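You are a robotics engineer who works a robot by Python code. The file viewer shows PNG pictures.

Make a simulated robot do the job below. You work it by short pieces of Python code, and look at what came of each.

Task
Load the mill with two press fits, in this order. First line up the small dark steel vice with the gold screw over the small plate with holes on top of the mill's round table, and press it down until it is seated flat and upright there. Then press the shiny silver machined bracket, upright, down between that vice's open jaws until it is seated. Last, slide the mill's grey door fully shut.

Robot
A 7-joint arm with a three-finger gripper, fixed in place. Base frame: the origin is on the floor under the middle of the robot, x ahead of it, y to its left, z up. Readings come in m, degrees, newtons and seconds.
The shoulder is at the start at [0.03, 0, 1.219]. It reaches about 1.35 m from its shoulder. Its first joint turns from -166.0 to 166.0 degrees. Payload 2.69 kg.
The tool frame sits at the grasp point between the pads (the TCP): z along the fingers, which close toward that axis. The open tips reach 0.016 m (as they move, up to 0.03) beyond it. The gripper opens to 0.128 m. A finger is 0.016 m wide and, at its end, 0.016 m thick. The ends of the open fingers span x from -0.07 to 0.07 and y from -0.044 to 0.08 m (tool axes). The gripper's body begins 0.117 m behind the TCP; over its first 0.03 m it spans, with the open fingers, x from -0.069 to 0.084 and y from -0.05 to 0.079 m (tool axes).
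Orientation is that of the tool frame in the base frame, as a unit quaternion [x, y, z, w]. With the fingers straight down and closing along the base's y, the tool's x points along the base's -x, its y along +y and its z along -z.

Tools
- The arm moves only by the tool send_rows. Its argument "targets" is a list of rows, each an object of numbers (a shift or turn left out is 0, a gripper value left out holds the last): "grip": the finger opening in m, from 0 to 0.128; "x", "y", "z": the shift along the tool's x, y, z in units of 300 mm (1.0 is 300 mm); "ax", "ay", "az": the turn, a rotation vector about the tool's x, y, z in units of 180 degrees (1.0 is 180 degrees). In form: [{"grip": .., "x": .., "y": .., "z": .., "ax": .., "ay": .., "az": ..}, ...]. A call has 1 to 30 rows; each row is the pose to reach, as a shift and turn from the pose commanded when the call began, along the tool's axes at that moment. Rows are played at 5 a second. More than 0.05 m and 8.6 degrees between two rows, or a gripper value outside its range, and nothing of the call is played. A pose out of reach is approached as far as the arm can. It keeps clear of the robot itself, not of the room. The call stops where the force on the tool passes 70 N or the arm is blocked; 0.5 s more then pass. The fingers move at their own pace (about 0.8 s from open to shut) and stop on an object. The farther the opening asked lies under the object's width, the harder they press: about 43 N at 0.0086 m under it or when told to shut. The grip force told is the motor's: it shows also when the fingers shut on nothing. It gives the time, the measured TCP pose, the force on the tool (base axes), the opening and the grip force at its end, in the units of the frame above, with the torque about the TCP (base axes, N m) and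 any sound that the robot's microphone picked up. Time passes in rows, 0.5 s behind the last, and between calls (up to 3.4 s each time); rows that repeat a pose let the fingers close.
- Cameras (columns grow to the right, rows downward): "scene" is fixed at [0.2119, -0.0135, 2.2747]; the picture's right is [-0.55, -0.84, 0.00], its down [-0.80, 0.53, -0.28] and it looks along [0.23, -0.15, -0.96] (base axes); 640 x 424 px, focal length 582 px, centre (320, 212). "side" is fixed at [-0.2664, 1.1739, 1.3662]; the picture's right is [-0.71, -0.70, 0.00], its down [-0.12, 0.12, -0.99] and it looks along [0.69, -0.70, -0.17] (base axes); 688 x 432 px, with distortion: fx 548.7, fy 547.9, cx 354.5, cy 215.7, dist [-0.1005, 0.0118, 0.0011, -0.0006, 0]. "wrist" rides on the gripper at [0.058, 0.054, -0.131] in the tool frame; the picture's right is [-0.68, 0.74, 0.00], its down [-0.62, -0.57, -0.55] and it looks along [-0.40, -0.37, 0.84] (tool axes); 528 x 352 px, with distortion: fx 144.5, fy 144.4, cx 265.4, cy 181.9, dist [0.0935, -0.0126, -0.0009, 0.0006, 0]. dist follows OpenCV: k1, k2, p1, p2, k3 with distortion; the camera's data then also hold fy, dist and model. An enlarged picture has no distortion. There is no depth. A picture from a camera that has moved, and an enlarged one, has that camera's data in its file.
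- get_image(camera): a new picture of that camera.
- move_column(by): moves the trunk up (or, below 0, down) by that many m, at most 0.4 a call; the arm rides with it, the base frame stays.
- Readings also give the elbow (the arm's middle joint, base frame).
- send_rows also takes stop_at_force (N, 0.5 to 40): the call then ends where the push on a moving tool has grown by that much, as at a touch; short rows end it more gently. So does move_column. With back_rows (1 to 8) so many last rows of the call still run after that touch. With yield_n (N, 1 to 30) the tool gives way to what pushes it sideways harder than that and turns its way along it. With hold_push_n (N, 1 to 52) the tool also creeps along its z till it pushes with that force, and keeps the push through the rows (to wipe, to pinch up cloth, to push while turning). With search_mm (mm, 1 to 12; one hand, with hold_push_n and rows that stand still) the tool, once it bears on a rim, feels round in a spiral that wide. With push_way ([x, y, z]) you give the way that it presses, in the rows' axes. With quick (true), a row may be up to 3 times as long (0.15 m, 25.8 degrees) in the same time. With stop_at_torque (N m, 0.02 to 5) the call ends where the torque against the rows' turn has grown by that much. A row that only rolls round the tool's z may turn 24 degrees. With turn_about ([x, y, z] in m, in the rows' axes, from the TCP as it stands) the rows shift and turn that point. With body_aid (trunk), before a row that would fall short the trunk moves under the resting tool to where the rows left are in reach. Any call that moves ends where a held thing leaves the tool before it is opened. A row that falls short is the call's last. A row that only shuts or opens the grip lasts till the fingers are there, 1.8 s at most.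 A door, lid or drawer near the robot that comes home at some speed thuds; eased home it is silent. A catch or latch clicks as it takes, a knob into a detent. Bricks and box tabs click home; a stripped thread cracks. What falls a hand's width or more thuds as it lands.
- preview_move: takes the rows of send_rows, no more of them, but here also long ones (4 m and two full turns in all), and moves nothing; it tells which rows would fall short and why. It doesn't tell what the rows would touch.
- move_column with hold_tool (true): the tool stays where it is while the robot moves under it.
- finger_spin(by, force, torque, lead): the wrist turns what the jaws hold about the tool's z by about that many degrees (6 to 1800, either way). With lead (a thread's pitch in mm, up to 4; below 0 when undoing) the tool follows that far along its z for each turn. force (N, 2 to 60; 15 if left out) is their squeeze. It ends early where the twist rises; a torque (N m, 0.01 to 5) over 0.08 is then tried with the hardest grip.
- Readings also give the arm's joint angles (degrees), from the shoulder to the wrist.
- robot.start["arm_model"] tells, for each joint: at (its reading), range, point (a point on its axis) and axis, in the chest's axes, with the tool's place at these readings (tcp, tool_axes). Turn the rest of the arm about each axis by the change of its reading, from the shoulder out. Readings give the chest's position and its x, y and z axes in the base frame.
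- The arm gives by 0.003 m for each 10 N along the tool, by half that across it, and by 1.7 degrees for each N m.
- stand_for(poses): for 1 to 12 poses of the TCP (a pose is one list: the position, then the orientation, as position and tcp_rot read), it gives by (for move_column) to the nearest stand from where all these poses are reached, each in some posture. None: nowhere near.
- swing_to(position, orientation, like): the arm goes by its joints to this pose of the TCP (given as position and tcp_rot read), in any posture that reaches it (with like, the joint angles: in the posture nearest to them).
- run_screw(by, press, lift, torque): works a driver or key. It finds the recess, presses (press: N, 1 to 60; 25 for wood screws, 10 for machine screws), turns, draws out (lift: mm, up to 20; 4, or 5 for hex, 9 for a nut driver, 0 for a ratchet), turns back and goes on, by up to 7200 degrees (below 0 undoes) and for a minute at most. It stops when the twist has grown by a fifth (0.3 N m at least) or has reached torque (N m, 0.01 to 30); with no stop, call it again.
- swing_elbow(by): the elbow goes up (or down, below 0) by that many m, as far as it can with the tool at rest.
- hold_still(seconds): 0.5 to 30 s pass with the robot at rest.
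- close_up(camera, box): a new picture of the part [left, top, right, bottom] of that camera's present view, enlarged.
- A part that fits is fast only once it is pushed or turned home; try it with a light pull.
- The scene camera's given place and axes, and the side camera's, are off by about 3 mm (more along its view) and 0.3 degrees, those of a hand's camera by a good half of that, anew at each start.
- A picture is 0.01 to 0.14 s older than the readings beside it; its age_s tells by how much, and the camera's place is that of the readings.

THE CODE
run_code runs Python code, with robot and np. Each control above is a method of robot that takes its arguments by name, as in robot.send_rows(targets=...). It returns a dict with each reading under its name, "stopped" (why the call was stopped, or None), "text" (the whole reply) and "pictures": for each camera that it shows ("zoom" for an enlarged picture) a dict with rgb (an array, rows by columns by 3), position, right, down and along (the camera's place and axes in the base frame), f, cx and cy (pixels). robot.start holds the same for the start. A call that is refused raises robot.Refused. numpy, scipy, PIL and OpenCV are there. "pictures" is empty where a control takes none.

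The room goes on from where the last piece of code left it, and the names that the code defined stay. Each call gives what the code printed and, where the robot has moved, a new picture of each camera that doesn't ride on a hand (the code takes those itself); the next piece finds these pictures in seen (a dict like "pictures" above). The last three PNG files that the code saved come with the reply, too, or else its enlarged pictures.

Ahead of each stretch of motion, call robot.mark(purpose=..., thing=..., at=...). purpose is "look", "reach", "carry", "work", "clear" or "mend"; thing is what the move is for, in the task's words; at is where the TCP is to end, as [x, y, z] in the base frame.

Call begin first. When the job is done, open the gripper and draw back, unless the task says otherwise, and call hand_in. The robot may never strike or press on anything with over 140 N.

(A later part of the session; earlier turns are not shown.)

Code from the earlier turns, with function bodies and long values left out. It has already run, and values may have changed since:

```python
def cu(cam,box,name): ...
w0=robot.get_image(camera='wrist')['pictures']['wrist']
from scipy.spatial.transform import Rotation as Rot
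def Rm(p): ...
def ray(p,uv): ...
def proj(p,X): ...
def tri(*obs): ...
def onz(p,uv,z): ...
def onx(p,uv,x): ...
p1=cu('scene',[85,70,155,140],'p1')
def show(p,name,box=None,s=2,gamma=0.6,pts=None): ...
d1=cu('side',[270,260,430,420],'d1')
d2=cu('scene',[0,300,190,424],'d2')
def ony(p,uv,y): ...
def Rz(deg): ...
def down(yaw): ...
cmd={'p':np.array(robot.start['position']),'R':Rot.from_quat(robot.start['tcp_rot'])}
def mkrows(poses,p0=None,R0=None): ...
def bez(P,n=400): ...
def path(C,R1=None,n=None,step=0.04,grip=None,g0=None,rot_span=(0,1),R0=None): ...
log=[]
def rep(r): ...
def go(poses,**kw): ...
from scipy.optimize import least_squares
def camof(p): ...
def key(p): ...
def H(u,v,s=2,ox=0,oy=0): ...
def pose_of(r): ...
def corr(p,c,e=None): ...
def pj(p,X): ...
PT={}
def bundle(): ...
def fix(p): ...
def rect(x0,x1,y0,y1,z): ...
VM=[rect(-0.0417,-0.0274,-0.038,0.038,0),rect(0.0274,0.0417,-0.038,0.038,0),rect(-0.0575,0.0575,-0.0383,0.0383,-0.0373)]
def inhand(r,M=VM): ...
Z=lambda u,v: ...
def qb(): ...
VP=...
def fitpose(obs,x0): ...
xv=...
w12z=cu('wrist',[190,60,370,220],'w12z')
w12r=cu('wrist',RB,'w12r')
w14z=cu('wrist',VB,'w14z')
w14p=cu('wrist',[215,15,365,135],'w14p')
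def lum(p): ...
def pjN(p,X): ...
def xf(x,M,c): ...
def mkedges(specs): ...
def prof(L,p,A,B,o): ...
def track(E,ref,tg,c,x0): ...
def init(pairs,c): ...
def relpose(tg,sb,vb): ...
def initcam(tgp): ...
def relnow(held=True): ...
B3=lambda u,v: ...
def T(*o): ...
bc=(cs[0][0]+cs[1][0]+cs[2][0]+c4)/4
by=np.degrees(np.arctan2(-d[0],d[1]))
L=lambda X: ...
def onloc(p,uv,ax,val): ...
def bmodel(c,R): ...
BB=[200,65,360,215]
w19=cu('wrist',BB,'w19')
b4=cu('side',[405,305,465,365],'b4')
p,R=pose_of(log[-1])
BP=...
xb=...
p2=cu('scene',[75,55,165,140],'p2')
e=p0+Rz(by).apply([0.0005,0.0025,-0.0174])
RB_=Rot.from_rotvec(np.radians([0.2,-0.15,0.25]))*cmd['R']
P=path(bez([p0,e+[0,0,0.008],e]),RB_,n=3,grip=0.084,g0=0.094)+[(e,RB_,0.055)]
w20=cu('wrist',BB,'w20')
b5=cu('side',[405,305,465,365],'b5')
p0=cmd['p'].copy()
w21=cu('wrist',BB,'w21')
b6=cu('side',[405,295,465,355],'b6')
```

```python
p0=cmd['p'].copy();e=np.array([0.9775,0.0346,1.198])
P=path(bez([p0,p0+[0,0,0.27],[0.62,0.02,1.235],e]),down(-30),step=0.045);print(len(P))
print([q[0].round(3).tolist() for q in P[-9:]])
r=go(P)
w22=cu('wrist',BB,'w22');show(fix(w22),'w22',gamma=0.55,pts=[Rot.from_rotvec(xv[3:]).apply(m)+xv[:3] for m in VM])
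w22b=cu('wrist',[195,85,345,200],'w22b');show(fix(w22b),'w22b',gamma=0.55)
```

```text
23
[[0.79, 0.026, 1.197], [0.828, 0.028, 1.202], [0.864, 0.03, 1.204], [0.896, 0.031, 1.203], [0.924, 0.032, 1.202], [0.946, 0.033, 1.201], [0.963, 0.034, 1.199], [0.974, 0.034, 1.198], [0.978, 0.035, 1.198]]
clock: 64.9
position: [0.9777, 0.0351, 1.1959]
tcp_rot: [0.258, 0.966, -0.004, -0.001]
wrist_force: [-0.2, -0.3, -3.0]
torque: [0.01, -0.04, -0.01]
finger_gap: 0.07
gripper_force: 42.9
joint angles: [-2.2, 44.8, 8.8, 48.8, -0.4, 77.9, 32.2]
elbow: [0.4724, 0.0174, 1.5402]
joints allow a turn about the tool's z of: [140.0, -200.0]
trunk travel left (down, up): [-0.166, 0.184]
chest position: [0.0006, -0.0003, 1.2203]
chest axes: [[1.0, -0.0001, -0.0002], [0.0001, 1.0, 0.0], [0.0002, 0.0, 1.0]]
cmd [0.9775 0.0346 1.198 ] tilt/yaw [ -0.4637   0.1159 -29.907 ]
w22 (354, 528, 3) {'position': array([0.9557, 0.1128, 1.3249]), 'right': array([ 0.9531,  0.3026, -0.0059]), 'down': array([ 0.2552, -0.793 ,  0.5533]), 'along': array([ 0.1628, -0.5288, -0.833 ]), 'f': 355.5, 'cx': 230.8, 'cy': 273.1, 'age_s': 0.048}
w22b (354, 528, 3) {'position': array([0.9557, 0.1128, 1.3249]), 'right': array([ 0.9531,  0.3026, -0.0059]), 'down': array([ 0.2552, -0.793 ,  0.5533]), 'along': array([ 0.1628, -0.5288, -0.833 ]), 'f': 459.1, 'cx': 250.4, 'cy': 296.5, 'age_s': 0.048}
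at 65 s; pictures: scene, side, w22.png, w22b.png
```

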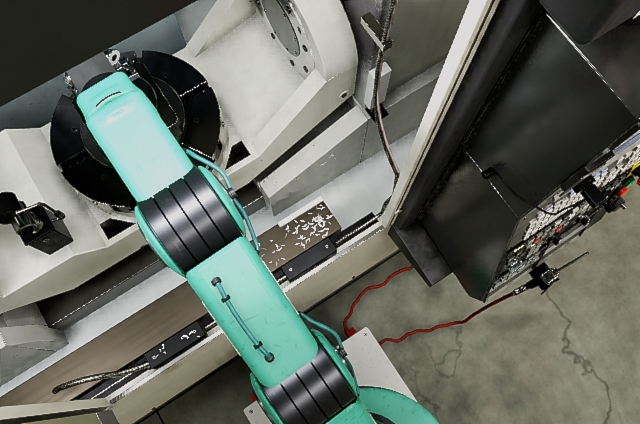

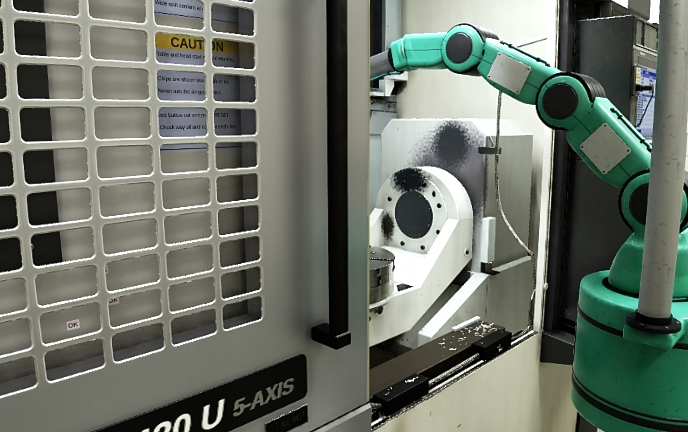

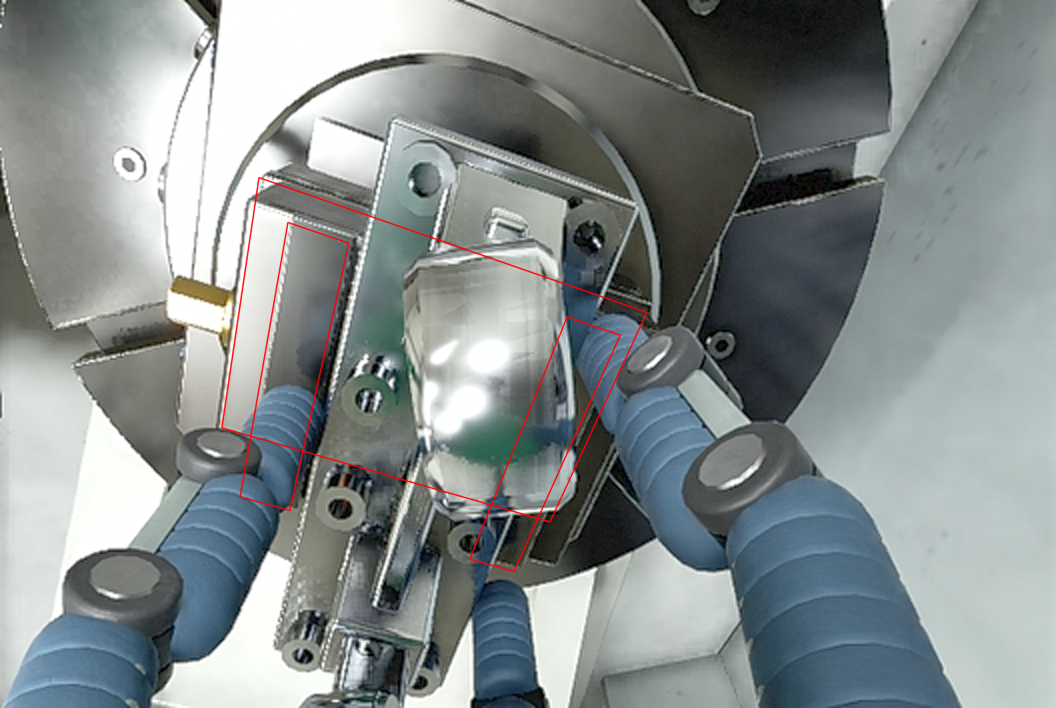

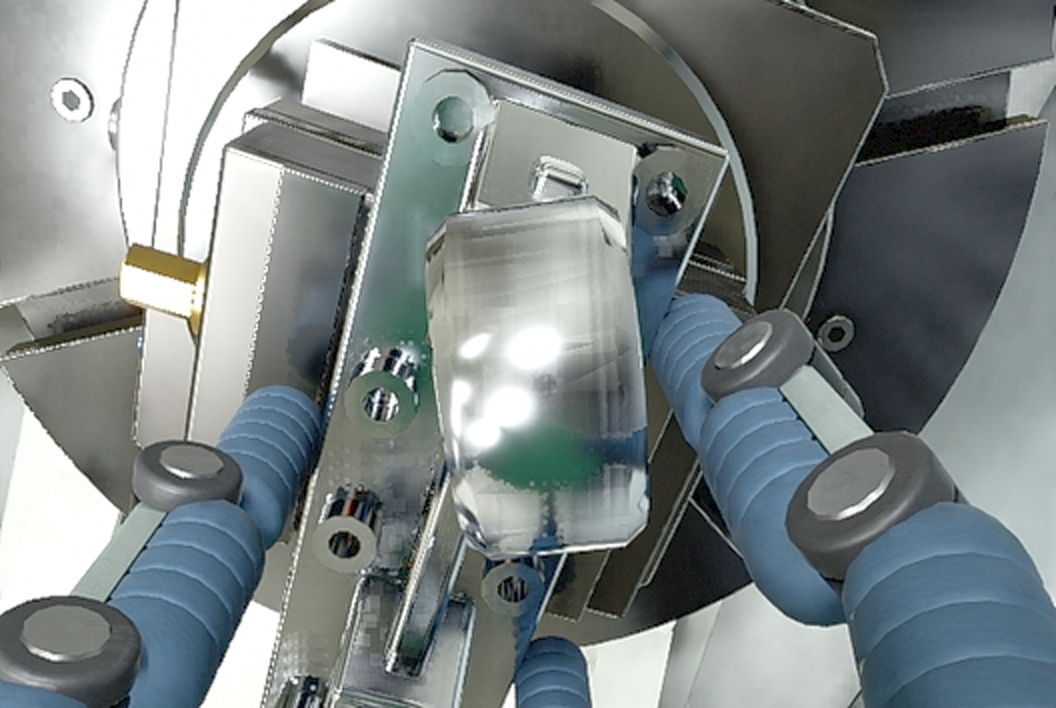

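```python
BP.update(cA=[-0.0247,0.067,0.015],cB=[0.0247,0.067,0.015],cC=[-0.0247,-0.067,0.015])
xb=fitpose([(w22b,BP[k],H(*uv)) for k,uv in dict(b1=(453,118),b2=(381,403),b3=(344,542),b5=(666,194),b7=(512,588),cA=(411,41),cB=(728,152)).items()]+[(w22,BP[k],H(*uv)) for k,uv in dict(b4=(302,655),b8=(422,681),cC=(276,648)).items()],[0.966,0.034,1.16,0,0,0])
for k,uv,z in [('nsoL',(281,169),0),('nsiL',(362,192),0),('fsoR',(578,621),0),('rail',(246,113),-0.0373)]:
    print(k,onz(fix(w22b),H(*uv),1.1486+z)-VP[k])
print('plate',onz(fix(w22b),H(312,40),1.0776)-PT['pB'],onz(fix(w22b),H(71,100),PT['ts1'][2])-PT['ts1'],onz(fix(w22b),H(877,37),PT['c1'][2])-PT['c1'])
print([onz(fix(w22b),H(*uv),xb[2]+0.015) for uv in[(411,41),(728,152),(262,700),(665,315),(557,562)]])
```

```text
fit [0.9697 0.0345 1.1592] [-0.9313 -0.4264  0.376 ] rms 0.74
nsoL [0.9674 0.0356 1.1486]
nsiL [0.9676 0.0363 1.1486]
fsoR [0.9682 0.0357 1.1486]
rail [0.9681 0.0356 1.1486]
plate [ 0.0015  0.0015 -0.    ] [0.0022 0.0015 0.    ] [0.0016 0.0021 0.    ]
[array([0.9446, 0.1014, 1.1742]), array([0.9934, 0.102 , 1.1742]), array([ 0.9447, -0.0262,  1.1742]), array([0.9941, 0.0766, 1.1742]), array([0.9933, 0.0262, 1.1742])]
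at 65 s; pictures: none, as the robot has not moved
```

```python
p0=cmd['p'].copy();d=np.array([-0.0016,0.0012,0]);R3=Rot.from_rotvec(np.radians([0.45,0,0]))*cmd['R']
robot.mark(purpose='work',thing='shiny silver machined bracket',at=[0.976,0.036,1.180])
r=go([(p0+d*0.7+[0,0,-0.002],R3)]+[(p0+d+[0,0,-z],R3) for z in (0.005,0.008,0.011,0.014,0.0165,0.0185)],stop_at_force=10)
w23b=cu('wrist',[195,85,345,200],'w23b');show(fix(w23b),'w23b',gamma=0.55)
```

```text
clock: 66.6
position: [0.9753, 0.0347, 1.1815]
tcp_rot: [0.258, 0.966, 0.0, 0.0]
wrist_force: [0.7, -0.1, -1.1]
torque: [0.1, 0.03, -0.02]
finger_gap: 0.07
gripper_force: 42.5
joint angles: [-2.2, 44.2, 9.8, 50.2, 0.1, 75.7, 32.0]
elbow: [0.4716, 0.0164, 1.543]
joints allow a turn about the tool's z of: [140.0, -200.0]
trunk travel left (down, up): [-0.166, 0.184]
chest position: [0.0006, -0.0003, 1.2204]
chest axes: [[1.0, -0.0001, -0.0002], [0.0001, 1.0, 0.0], [0.0002, 0.0, 1.0]]
cmd [0.9759 0.0358 1.1795] tilt/yaw [  0.       0.     -29.9071]
w23b (354, 528, 3) {'position': array([0.9508, 0.1128, 1.3092]), 'right': array([0.9536, 0.3011, 0.0028]), 'down': array([ 0.2507, -0.7989,  0.5467]), 'along': array([ 0.1669, -0.5206, -0.8374]), 'f': 459.1, 'cx': 250.4, 'cy': 296.5, 'age_s': 0.036}
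at 67 s; pictures: scene, side, w23b.png
```

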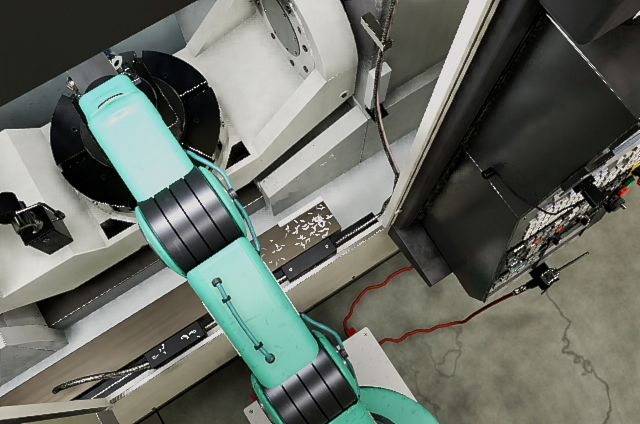

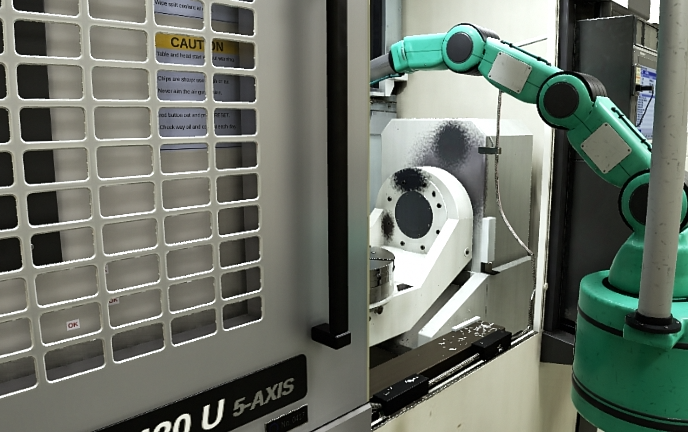

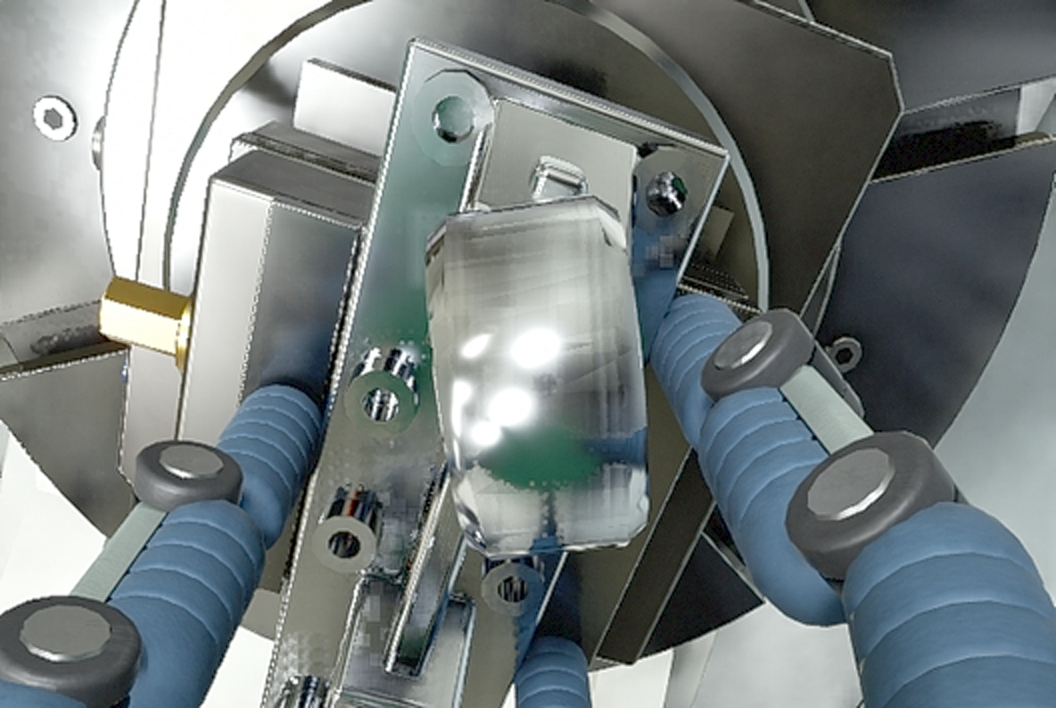

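```python
def brk(pic,vpts,bpts=dict(b1=(453,118),b2=(381,403),b3=(344,542),b5=(666,194),b7=(512,588),cA=(411,41),cB=(728,152))):
    x=fitpose([(pic,BP[k],H(*uv)) for k,uv in bpts.items()],[0.966,0.034,1.15,0,0,0])
    for k,uv in vpts.items(): print(k,onz(fix(pic),H(*uv),1.1486+VP[k][2])-VP[k])
    print([onz(fix(pic),H(*uv),1.1586) for uv in[(411,41),(728,152),(262,700),(665,315),(557,562)]])
brk(w23b,dict(nsoL=(272,202),nsiL=(359,228),fsoR=(593,656),rail=(234,141)))
show(w23b,'w23c',gamma=0.6,s=8,box=[120,80,230,180])
```

```text
fit [0.9653 0.0359 1.1431] [-0.8994 -0.4375  0.0597] rms 0.58
nsoL [0.9656 0.0355 1.1486]
nsiL [0.9658 0.0359 1.1486]
fsoR [0.9655 0.0401 1.1486]
rail [0.9662 0.035  1.1486]
[array([0.9406, 0.1029, 1.1586]), array([0.9894, 0.1035, 1.1586]), array([ 0.9406, -0.0233,  1.1586]), array([0.99  , 0.0782, 1.1586]), array([0.989 , 0.0281, 1.1586])]
at 67 s; pictures: w23c.png
```

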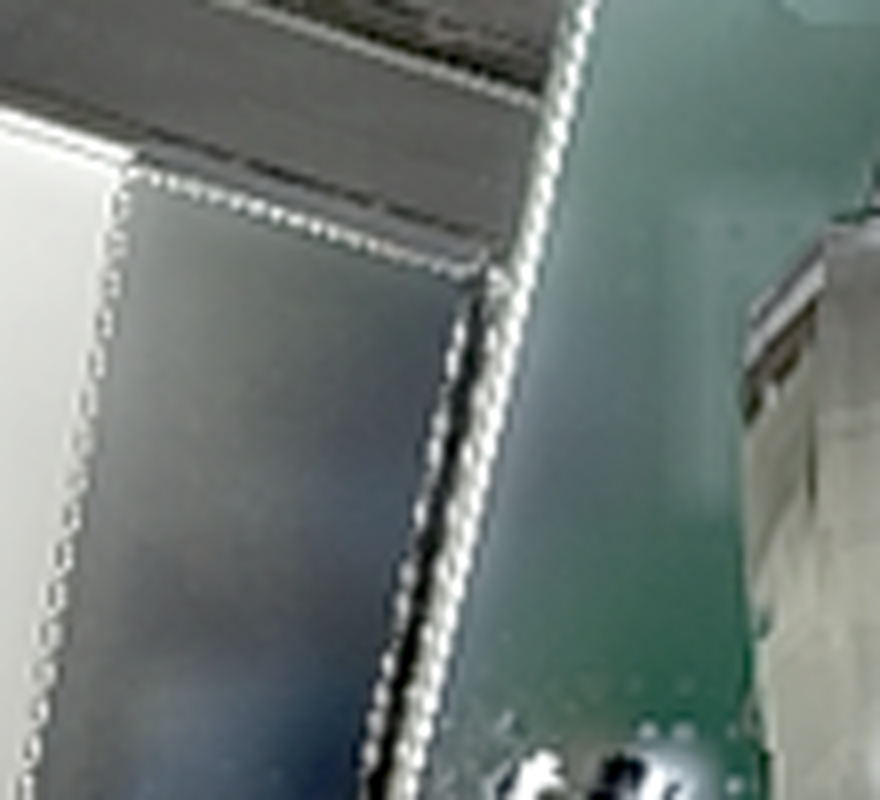

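```python
pb=cmd['p'].copy()
r=go([(pb+[-0.06*z,0,-z],R3) for z in (0.004,0.009,0.014,0.018,0.018,0.018)])
w24b=cu('wrist',[195,85,345,200],'w24b');show(fix(w24b),'w24b',gamma=0.55)
```

```text
clock: 67.9
position: [0.9751, 0.0347, 1.1815]
tcp_rot: [0.257, 0.966, 0.0, 0.0]
wrist_force: [3.3, 0.6, 31.2]
mean force: [2.85, 1.03, 30.89]
torque: [-0.03, 0.46, 0.07]
finger_gap: 0.07
gripper_force: 43.3
joint angles: [-2.2, 44.5, 9.7, 49.9, 0.1, 75.8, 32.0]
elbow: [0.4738, 0.0174, 1.5395]
joints allow a turn about the tool's z of: [140.0, -200.0]
trunk travel left (down, up): [-0.166, 0.184]
chest position: [-0.0008, -0.0, 1.2183]
chest axes: [[1.0, -0.0001, 0.0011], [0.0001, 1.0, 0.0], [-0.0011, 0.0, 1.0]]
cmd [0.9748 0.0358 1.1615] tilt/yaw [  0.       0.     -29.7964]
w24b (354, 528, 3) {'position': array([0.9506, 0.1128, 1.3092]), 'right': array([0.9535, 0.3013, 0.0027]), 'down': array([ 0.251 , -0.7989,  0.5465]), 'along': array([ 0.1668, -0.5204, -0.8374]), 'f': 459.1, 'cx': 250.4, 'cy': 296.5, 'age_s': 0.039}
at 68 s; pictures: scene, side, w24b.png
```

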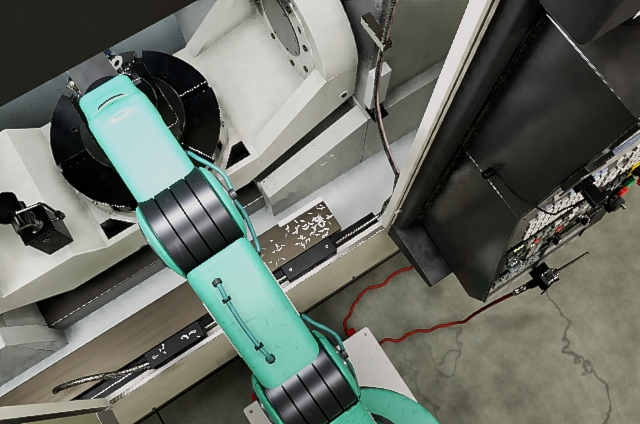

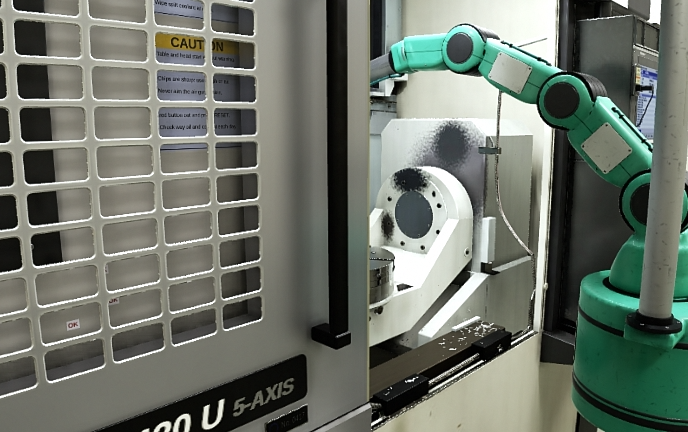

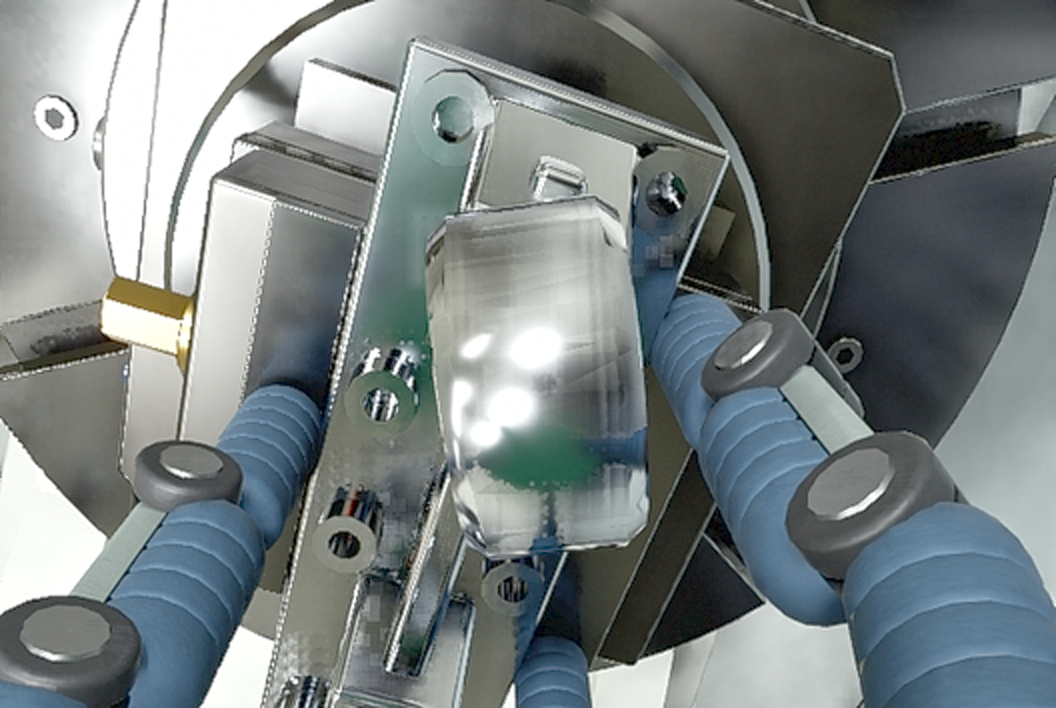

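```python
r=go([(pb+[-0.04*max(z,0),0,-z],R3) for z in (0.022,0.023,0.023,0.016,0.006,-0.001,-0.0045,-0.0045,-0.0045)])
w25b=cu('wrist',[195,85,345,200],'w25b');show(fix(w25b),'w25b',gamma=0.55)
```

```text
clock: 70.0
position: [0.9748, 0.0372, 1.1832]
tcp_rot: [0.258, 0.966, -0.001, 0.001]
wrist_force: [0.1, -0.4, -5.0]
mean force: [0.1, 0.25, -4.28]
torque: [0.01, -0.04, -0.02]
finger_gap: 0.07
gripper_force: 42.6
joint angles: [-2.2, 44.1, 9.8, 50.2, 0.0, 75.9, 32.1]
elbow: [0.4698, 0.0158, 1.5459]
joints allow a turn about the tool's z of: [140.0, -200.0]
trunk travel left (down, up): [-0.166, 0.184]
chest position: [0.0006, -0.0003, 1.2185]
chest axes: [[1.0, -0.0001, -0.0003], [0.0001, 1.0, 0.0], [0.0003, 0.0, 1.0]]
cmd [0.9759 0.0358 1.184 ] tilt/yaw [ -0.1159  -0.1159 -29.9071]
w25b (354, 528, 3) {'position': array([0.951 , 0.1126, 1.3105]), 'right': array([0.9536, 0.3009, 0.0018]), 'down': array([ 0.2506, -0.7976,  0.5486]), 'along': array([ 0.1666, -0.5227, -0.8361]), 'f': 459.1, 'cx': 250.4, 'cy': 296.5, 'age_s': 0.028}
at 70 s; pictures: scene, side, w25b.png
```

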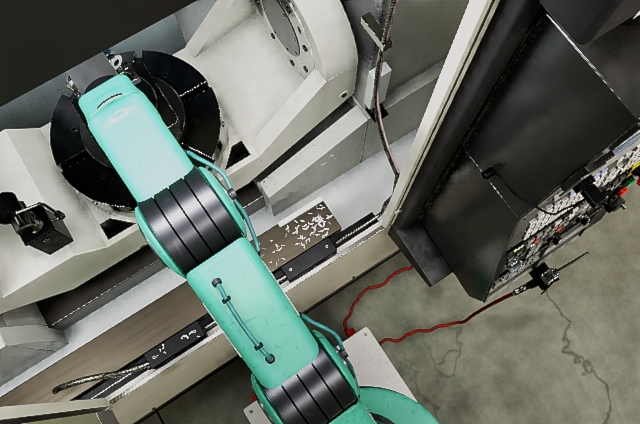

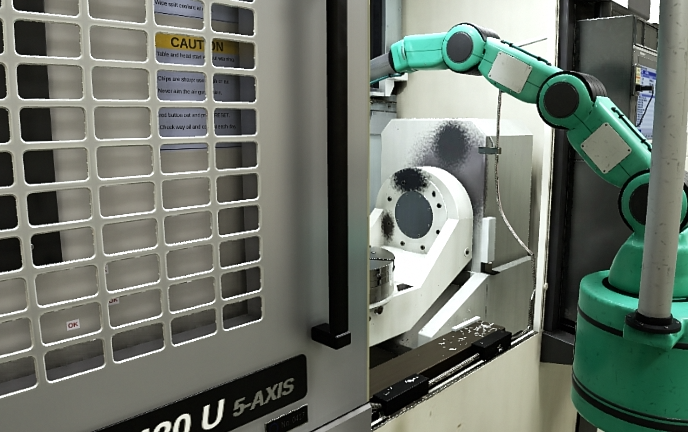

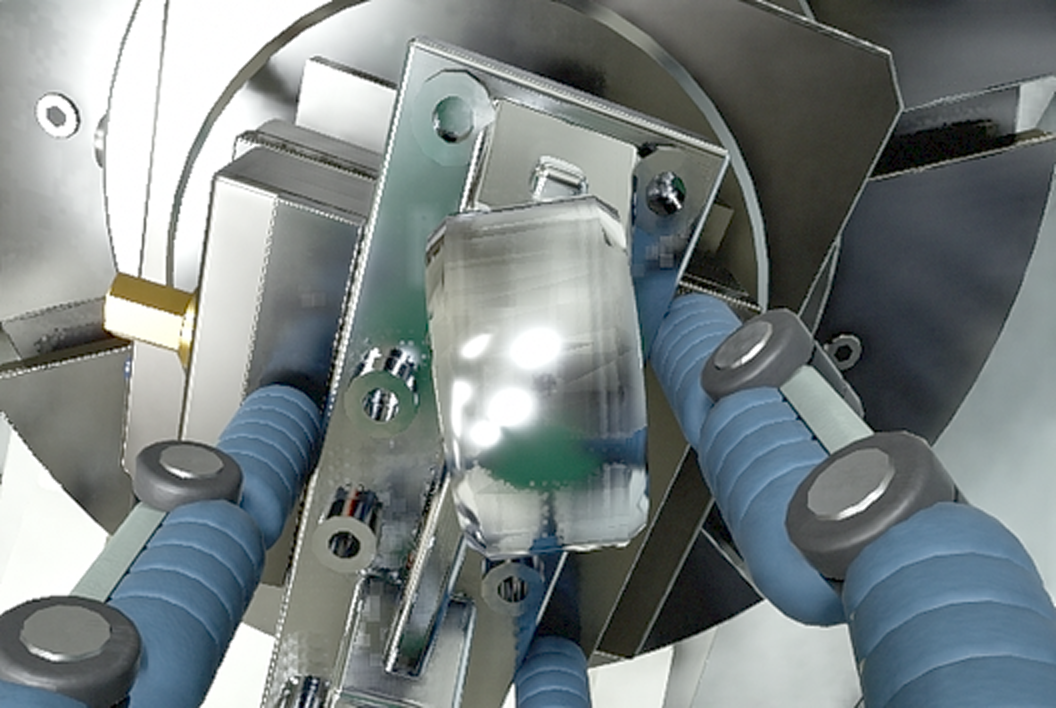

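```python
F=fix(p2);P2=lambda u,v:H(u,v,2,80)
print('plate corners',onz(F,P2(377,768),1.0776),onz(F,P2(786,535),1.0776),onz(F,P2(165,412),1.0776),onz(F,P2(567,193),1.0776))
print('vice bottom corners',onz(F,P2(440,752),1.0776),onz(F,P2(738,582),1.0776))
print('strips',np.mean([onz(F,P2(*uv),1.1486) for uv in[(114,262),(425,89),(292,560),(609,381)]],0))
robot.mark(purpose='mend',thing='shiny silver machined bracket',at=[0.9755,0.035,1.181])
p0=cmd['p'].copy();pb=pb+[0.0006,-0.0003,0]
P=[(pb+[0,0,z],R3) for z in (0.010,0.020,0.026,0.022,0.014,0.009,0.005,0.002,0.0)]
r=go(P)
w26b=cu('wrist',[195,85,345,200],'w26b');show(fix(w26b),'w26b',gamma=0.55)
```

```text
plate corners [0.9138 0.0857 1.0776] [ 0.9141 -0.018   1.0776] [1.0184 0.0853 1.0776] [ 1.0178 -0.0174  1.0776]
vice bottom corners [0.9095 0.0722 1.0776] [ 0.9098 -0.0034  1.0776]
strips [0.967  0.0347 1.1486]
clock: 71.9
position: [0.975, 0.0354, 1.1804]
tcp_rot: [0.258, 0.966, 0.0, -0.001]
wrist_force: [-1.7, -0.9, 0.0]
torque: [0.09, -0.06, 0.02]
finger_gap: 0.07
gripper_force: 43.0
joint angles: [-2.1, 44.3, 9.8, 50.0, 0.2, 75.9, 32.0]
elbow: [0.4733, 0.016, 1.54]
joints allow a turn about the tool's z of: [140.0, -200.0]
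trunk travel left (down, up): [-0.166, 0.184]
chest position: [0.0003, -0.0003, 1.2186]
chest axes: [[1.0, -0.0001, 0.0], [0.0001, 1.0, 0.0], [0.0, 0.0, 1.0]]
cmd [0.9765 0.0355 1.1795] tilt/yaw [  0.       0.1159 -29.9071]
w26b (354, 528, 3) {'position': array([0.9512, 0.1099, 1.3107]), 'right': array([0.9535, 0.3013, 0.0004]), 'down': array([ 0.2519, -0.7984,  0.5469]), 'along': array([ 0.1651, -0.5214, -0.8372]), 'f': 459.1, 'cx': 250.4, 'cy': 296.5, 'age_s': 0.049}
at 72 s; pictures: scene, side, w26b.png
```

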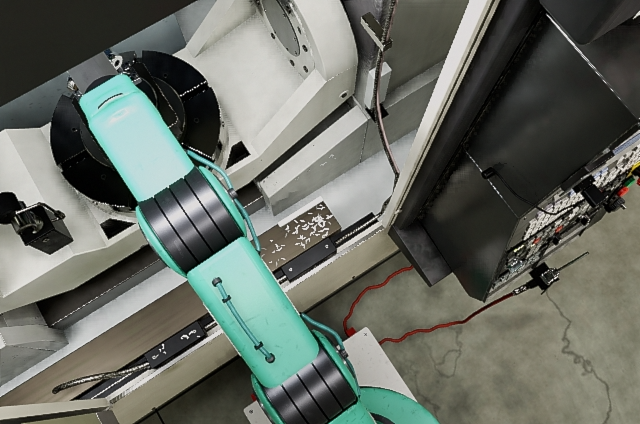

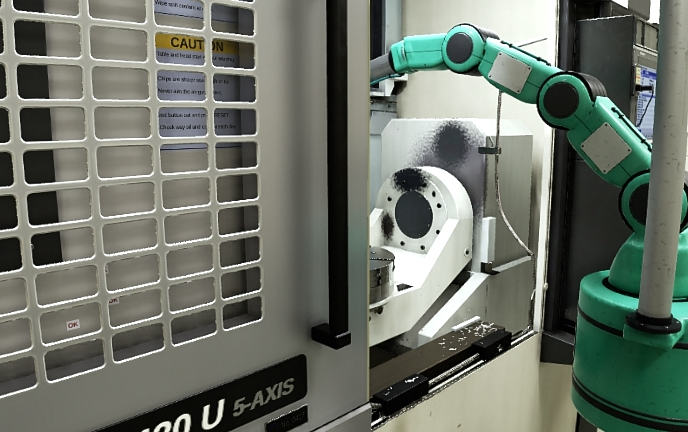

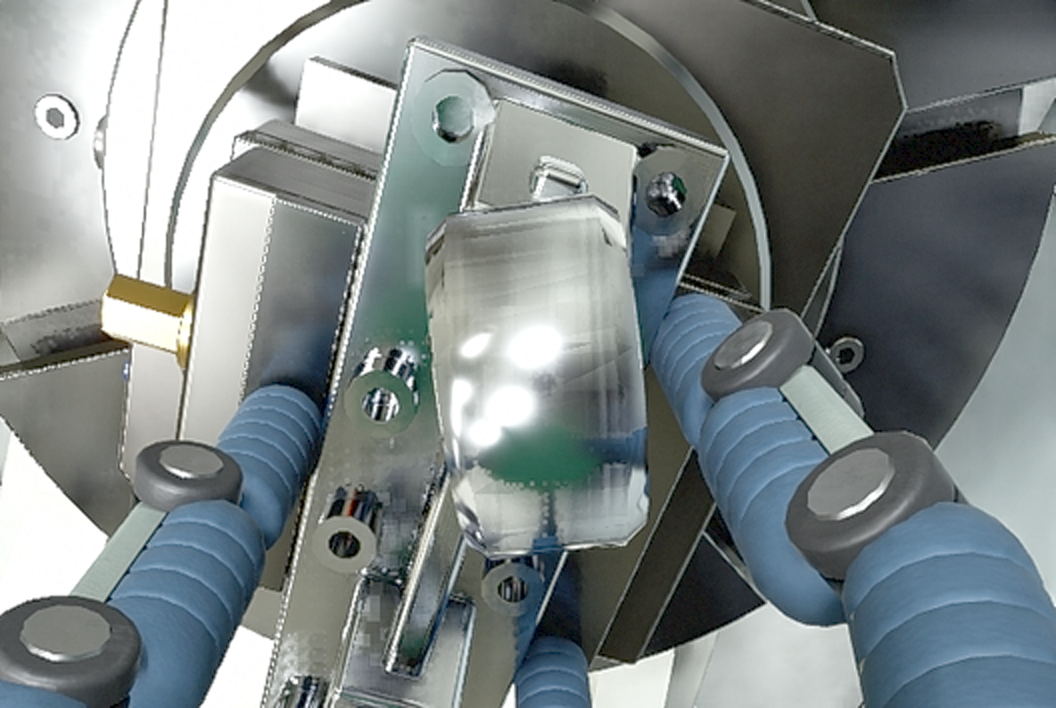

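```python
show(w14z,'a1',gamma=0.5,s=8,box=[350,120,440,210])
show(w26b,'a2',gamma=0.4,s=4,box=[100,10,400,190])
show(p2,'a3',gamma=0.45,s=3,box=[120,20,500,420])
for pic,uvs in((w14z,[(794,328)]),(w14p,[(486,342)]),(w26b,[(310,57),(735,208)]),(p1,[(256,375),(130,160),(505,234),(373,27)])):
    print([onz(fix(pic),H(*uv) if pic is not p1 else uv,1.0776) for uv in uvs])
```

```text
[array([1.0191, 0.0852, 1.0776])]
[array([0.9146, 0.0867, 1.0776])]
[array([0.9146, 0.085 , 1.0776]), array([1.0172, 0.0849, 1.0776])]
[array([0.9142, 0.0861, 1.0776]), array([1.0179, 0.0851, 1.0776]), array([ 0.9143, -0.0178,  1.0776]), array([ 1.0175, -0.0173,  1.0776])]
at 72 s; pictures: a1.png, a2.png, a3.png
```

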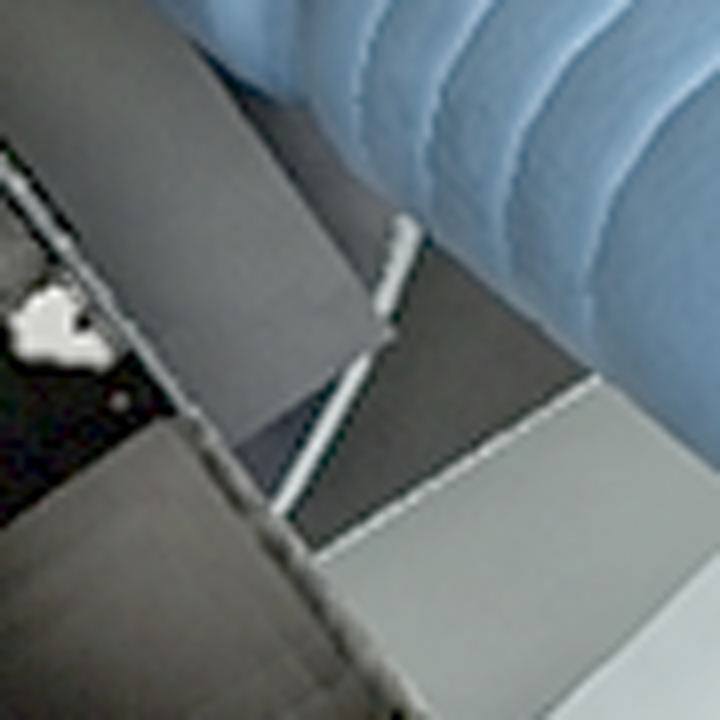

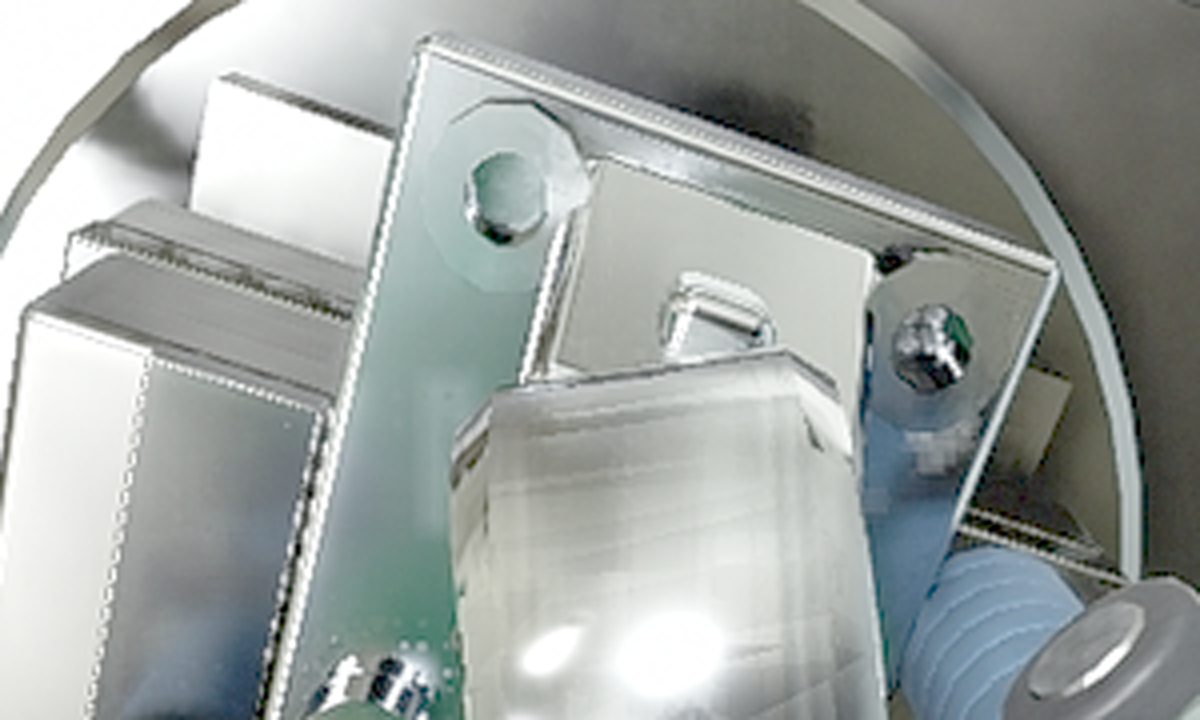

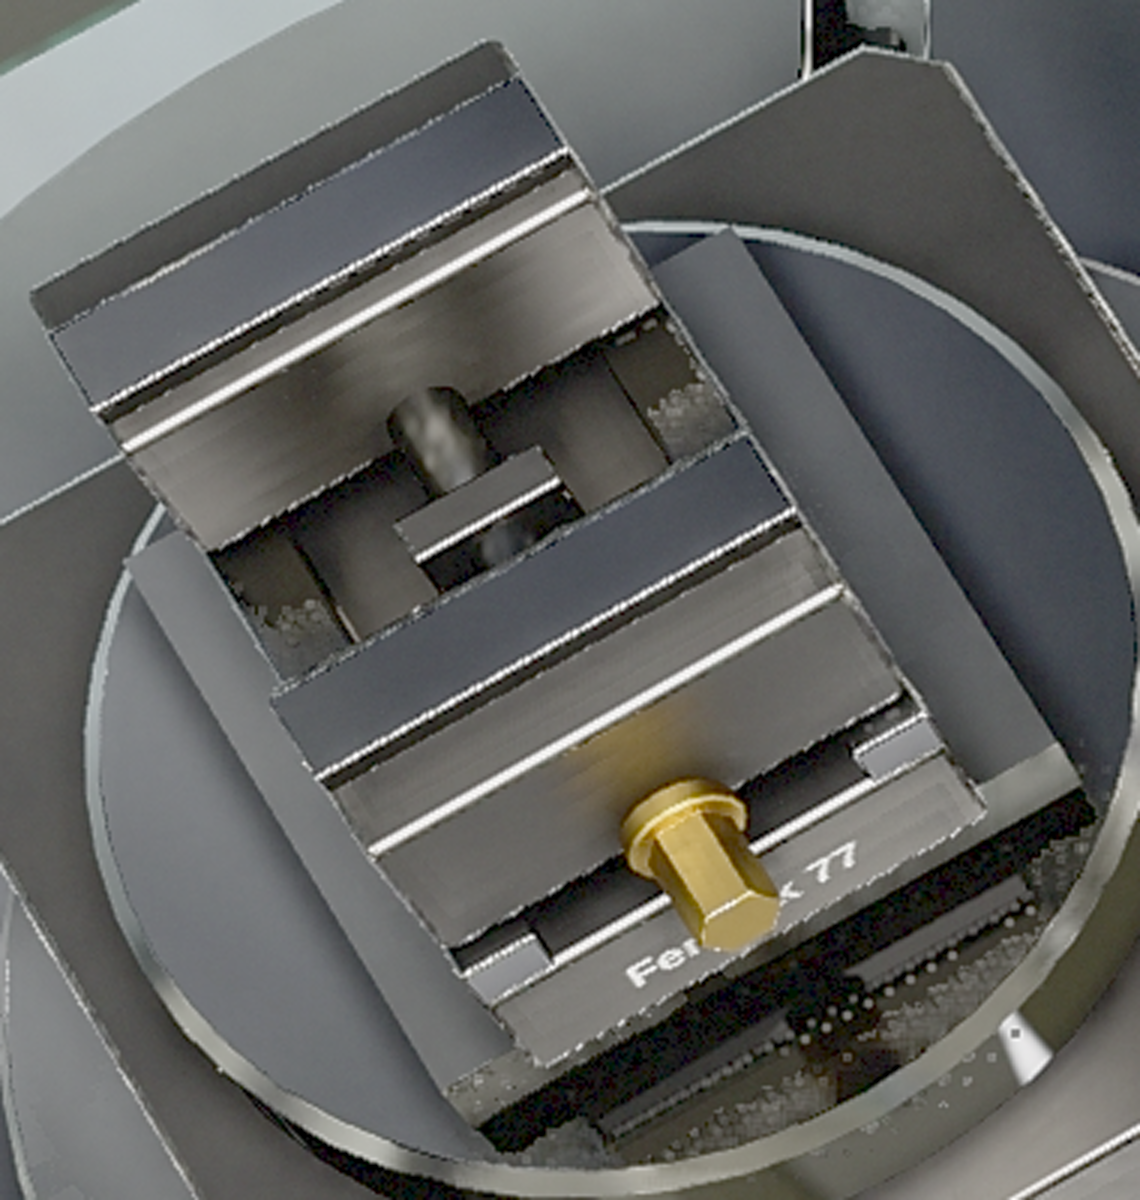

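```python
A3=lambda u,v:H(u,v,3,120,20);A2=lambda u,v:H(u,v,4,100,10);A1=lambda u,v:H(u,v,8,350,120)
PL={'A':(-1,-1),'B':(-1,1),'C':(1,1),'D':(1,-1)}
views=[([(p2,'B',A3(443,1092)),(p2,'A',A3(1058,742)),(p2,'C',A3(124,559)),(p2,'D',A3(732,228))],
 [(p2,'nsoL',A3(317,782)),(p2,'nsoR',A3(796,513)),(p2,'nsiL',A3(270,694)),(p2,'nsiR',A3(748,430)),(p2,'fsiL',A3(91,414)),(p2,'fsiR',A3(569,151)),(p2,'fsoL',A3(47,332)),(p2,'fsoR',A3(521,73)),(p2,'rail',A3(461,979)),(p2,'railR',A3(926,716))],0),
([(w26b,'B',A2(219,79)),(w26b,'C',A2(1074,383))],[(w26b,'nsoL',A2(149,355)),(w26b,'nsiL',A2(325,408)),(w26b,'rail',A2(69,236))],0),
([(w14p,'B',H(487,342)),(w14z,'C',A1(397,334))],[(w14p,'rail',H(389,394)),(w14z,'nsoL',H(583,136)),(w14z,'nsoR',H(241,455)),(w14z,'nsiR',H(308,501)),(w14z,'fsiR',H(504,641)),(w14z,'fsiL',H(827,452))],1),
([(w12r,'B',H(598,119))],[(w12r,'rail',H(459,203)),(w12r,'nsoL',H(549,403)),(w12r,'nsiL',H(661,527)),(w12r,'railR',H(11,697)),(w12z,'fsiR',H(407,603))],1)]
def res(x):
    r=[]
    for i,(pl,vs,k) in enumerate(views):
        e=x[7+6*i:13+6*i];r+=list(e[:3]/0.003)+list(e[3:]/np.radians(0.12))
        for p,n,uv in pl: r+=list((pj(corr(fix(p),np.zeros(6),e),np.array([0.9661+PL[n][0]*x[0],0.034+PL[n][1]*x[0],1.0776]))-uv)/0.5)
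        for p,n,uv in vs: r+=list((pj(corr(fix(p),np.zeros(6),e),x[1:4]+k*np.r_[x[5:7],0]+Rz(np.degrees(x[4])).apply(VP[n]))-uv)/0.7)
    return np.r_[r,(x[5]-0.0011)/0.0002,(x[6]-0.0002)/0.0002]
s=least_squares(res,np.r_[0.052,0.966,0.034,1.1486,0,0.001,0,np.zeros(24)],x_scale=1e-3)
print(s.x[:7].round(5),np.sqrt(np.diag(np.linalg.inv(s.jac.T@s.jac)))[:5]*1000,np.sqrt(np.mean(s.fun**2)),'top above plate mm',(s.x[3]-1.0776)*1000)
F=corr(fix(p2),np.zeros(6),s.x[7:13]);print('bottom edge',onx(F,A3(545,1066),s.x[1]-0.057),onx(F,A3(983,819),s.x[1]-0.057))
F=corr(fix(w26b),np.zeros(6),s.x[13:19]);print('bottom edge',ony(F,A2(200,214),s.x[2]+0.038),ony(F,A2(360,268),s.x[2]+0.038))
```

```text
[ 0.0519  0.9659  0.0344  1.1496  0.0039  0.001  -0.0001] [0.0976 0.1929 0.1348 0.3659 1.4253] 0.9301654810307165 top above plate mm 71.9607835666527
bottom edge [0.9089 0.071  1.0784] [ 0.9089 -0.0025  1.0782]
bottom edge [0.9151 0.0724 1.0798] [0.9337 0.0724 1.0794]
at 72 s; pictures: none, as the robot has not moved
```

```python
robot.mark(purpose='work',thing='shiny silver machined bracket',at=[0.975,0.035,1.1805])
r=go([(pb+[-0.05*z,0,-z],R3) for z in (0.004,0.011,0.018,0.024,0.028,0.030,0.030,0.030)])
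w27b=cu('wrist',[195,85,345,200],'w27b');show(fix(w27b),'w27b',gamma=0.55)
w27=robot.get_image(camera='wrist')['pictures']['wrist'];show(w27,'w27',gamma=0.7)
```

```text
clock: 73.6
position: [0.9753, 0.0365, 1.1784]
tcp_rot: [0.258, 0.966, 0.0, -0.001]
wrist_force: [0.7, 0.7, 46.2]
mean force: [1.12, 0.74, 45.57]
torque: [-0.25, 0.63, 0.0]
finger_gap: 0.0707
gripper_force: 43.3
joint angles: [-2.2, 44.8, 9.7, 49.6, 0.0, 76.0, 32.1]
elbow: [0.4747, 0.0149, 1.54]
joints allow a turn about the tool's z of: [140.0, -200.0]
trunk travel left (down, up): [-0.166, 0.184]
chest position: [-0.0027, 0.0018, 1.2196]
chest axes: [[1.0, -0.0001, 0.0019], [0.0001, 1.0, 0.0], [-0.0019, 0.0, 1.0]]
cmd [0.975  0.0355 1.1495] tilt/yaw [  0.       0.1159 -29.9071]
w27b (354, 528, 3) {'position': array([0.9514, 0.1122, 1.3071]), 'right': array([0.9532, 0.3024, 0.0006]), 'down': array([ 0.2527, -0.7978,  0.5473]), 'along': array([ 0.166 , -0.5216, -0.8369]), 'f': 459.1, 'cx': 250.4, 'cy': 296.5, 'age_s': 0.02}
at 74 s; pictures: scene, side, w27b.png, w27.png
```

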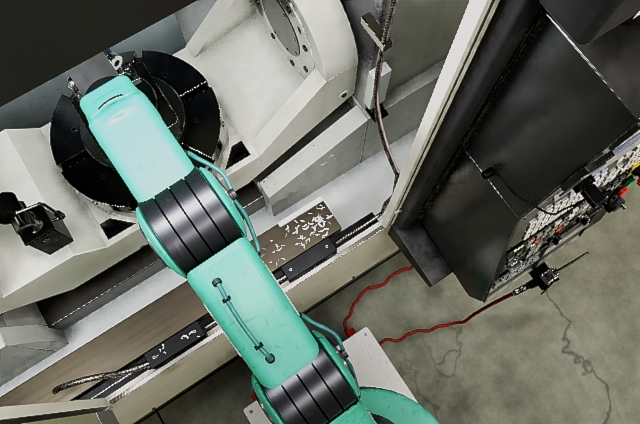

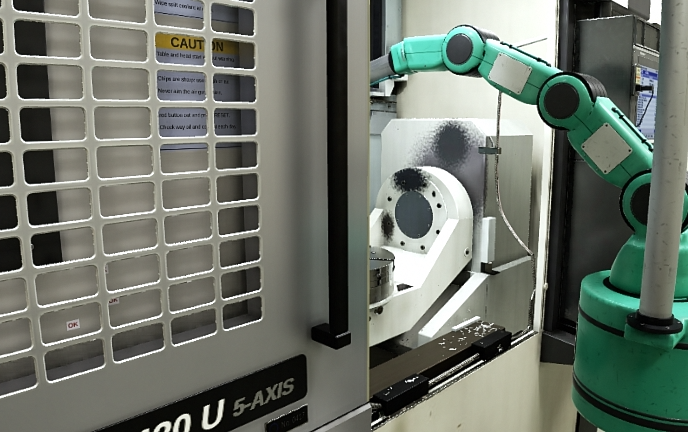

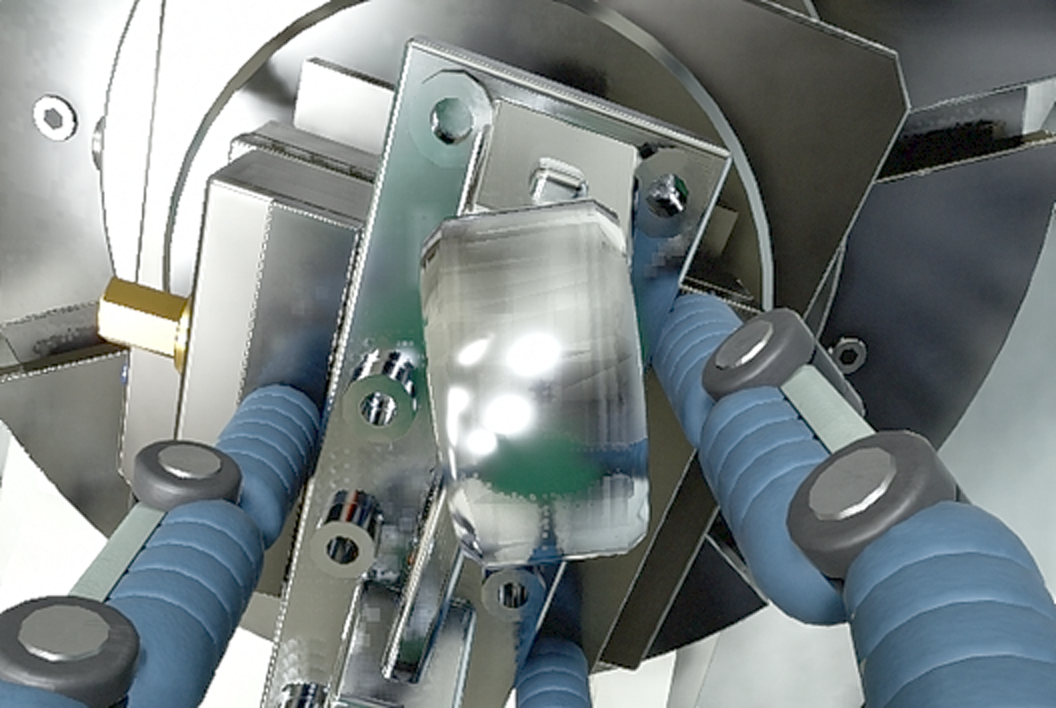

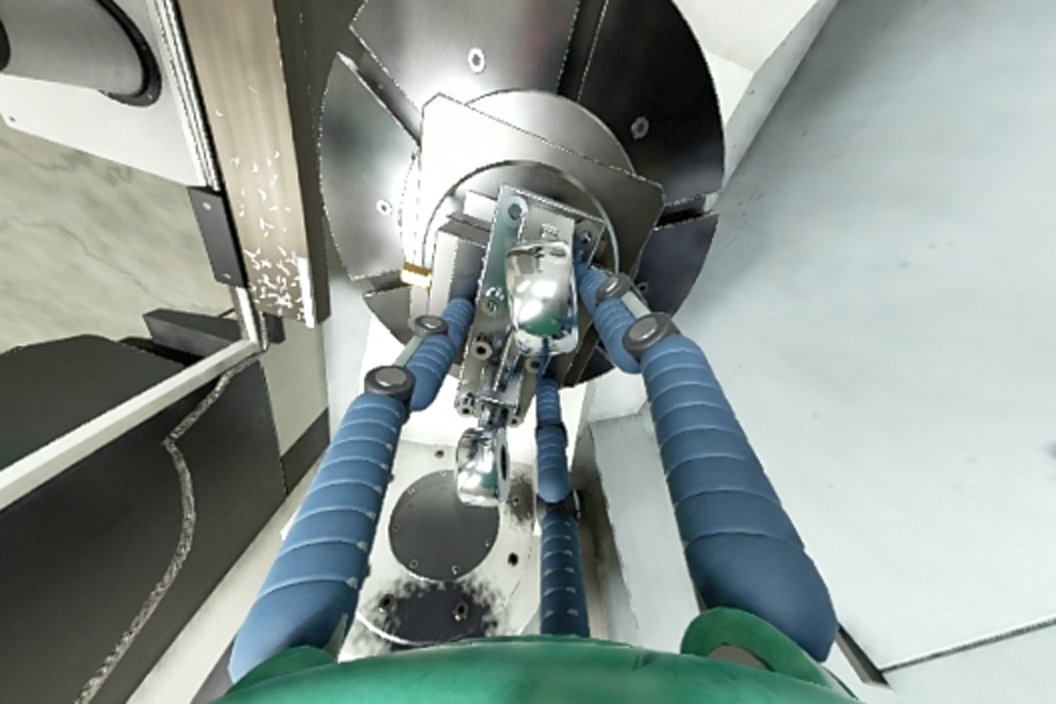

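```python
d4=cu('side',[295,305,395,432],'d4');show(d4,'d4',gamma=0.6,s=2,box=[140,0,560,433])
d5=cu('scene',[40,374,150,424],'d5');show(d5,'d5',gamma=0.8,s=1.5)
def xy2(a,b):
    (o1,d1_),(o2,d2_)=ray(fix(a[0]),a[1]),ray(fix(b[0]),b[1])
    t=np.linalg.solve(np.c_[d1_[:2],-d2_[:2]],(o2-o1)[:2]);return o1+d1_*t[0],o2+d2_*t[1]
print('inner edge',xy2((d2,(0,366)),(d1,(395,200))),xy2((d2,(340,338)),(d1,(395,200))))
print('2nd edge',xy2((d2,(0,410)),(d1,(389,200))))
show(w0,'w0',s=2,gamma=0.7,box=[350,0,528,120])
```

```text
d4 (433, 688, 3) {'position': array([-0.2664,  1.1739,  1.3662]), 'right': array([-0.7135, -0.7006,  0.    ]), 'down': array([-0.1162,  0.1183, -0.9862]), 'along': array([ 0.6909, -0.7036, -0.1658]), 'f': 1822.8, 'cx': 375.8, 'cy': -297.8, 'age_s': 0.04}
d5 (424, 640, 3) {'position': array([ 0.2119, -0.0135,  2.2747]), 'right': array([-0.5486, -0.8361,  0.    ]), 'down': array([-0.8034,  0.5272, -0.2768]), 'along': array([ 0.2314, -0.1519, -0.9609]), 'f': 3388.9, 'cx': 1629.1, 'cy': -809.5, 'age_s': 0.021}
inner edge (array([0.4435, 0.4071, 1.3547]), array([0.4435, 0.4071, 0.9458])) (array([0.4437, 0.407 , 0.9348]), array([0.4437, 0.407 , 0.9457]))
2nd edge (array([0.4321, 0.426 , 1.3309]), array([0.4321, 0.426 , 0.9544]))
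at 74 s; pictures: d4.png, d5.png, w0.png
```

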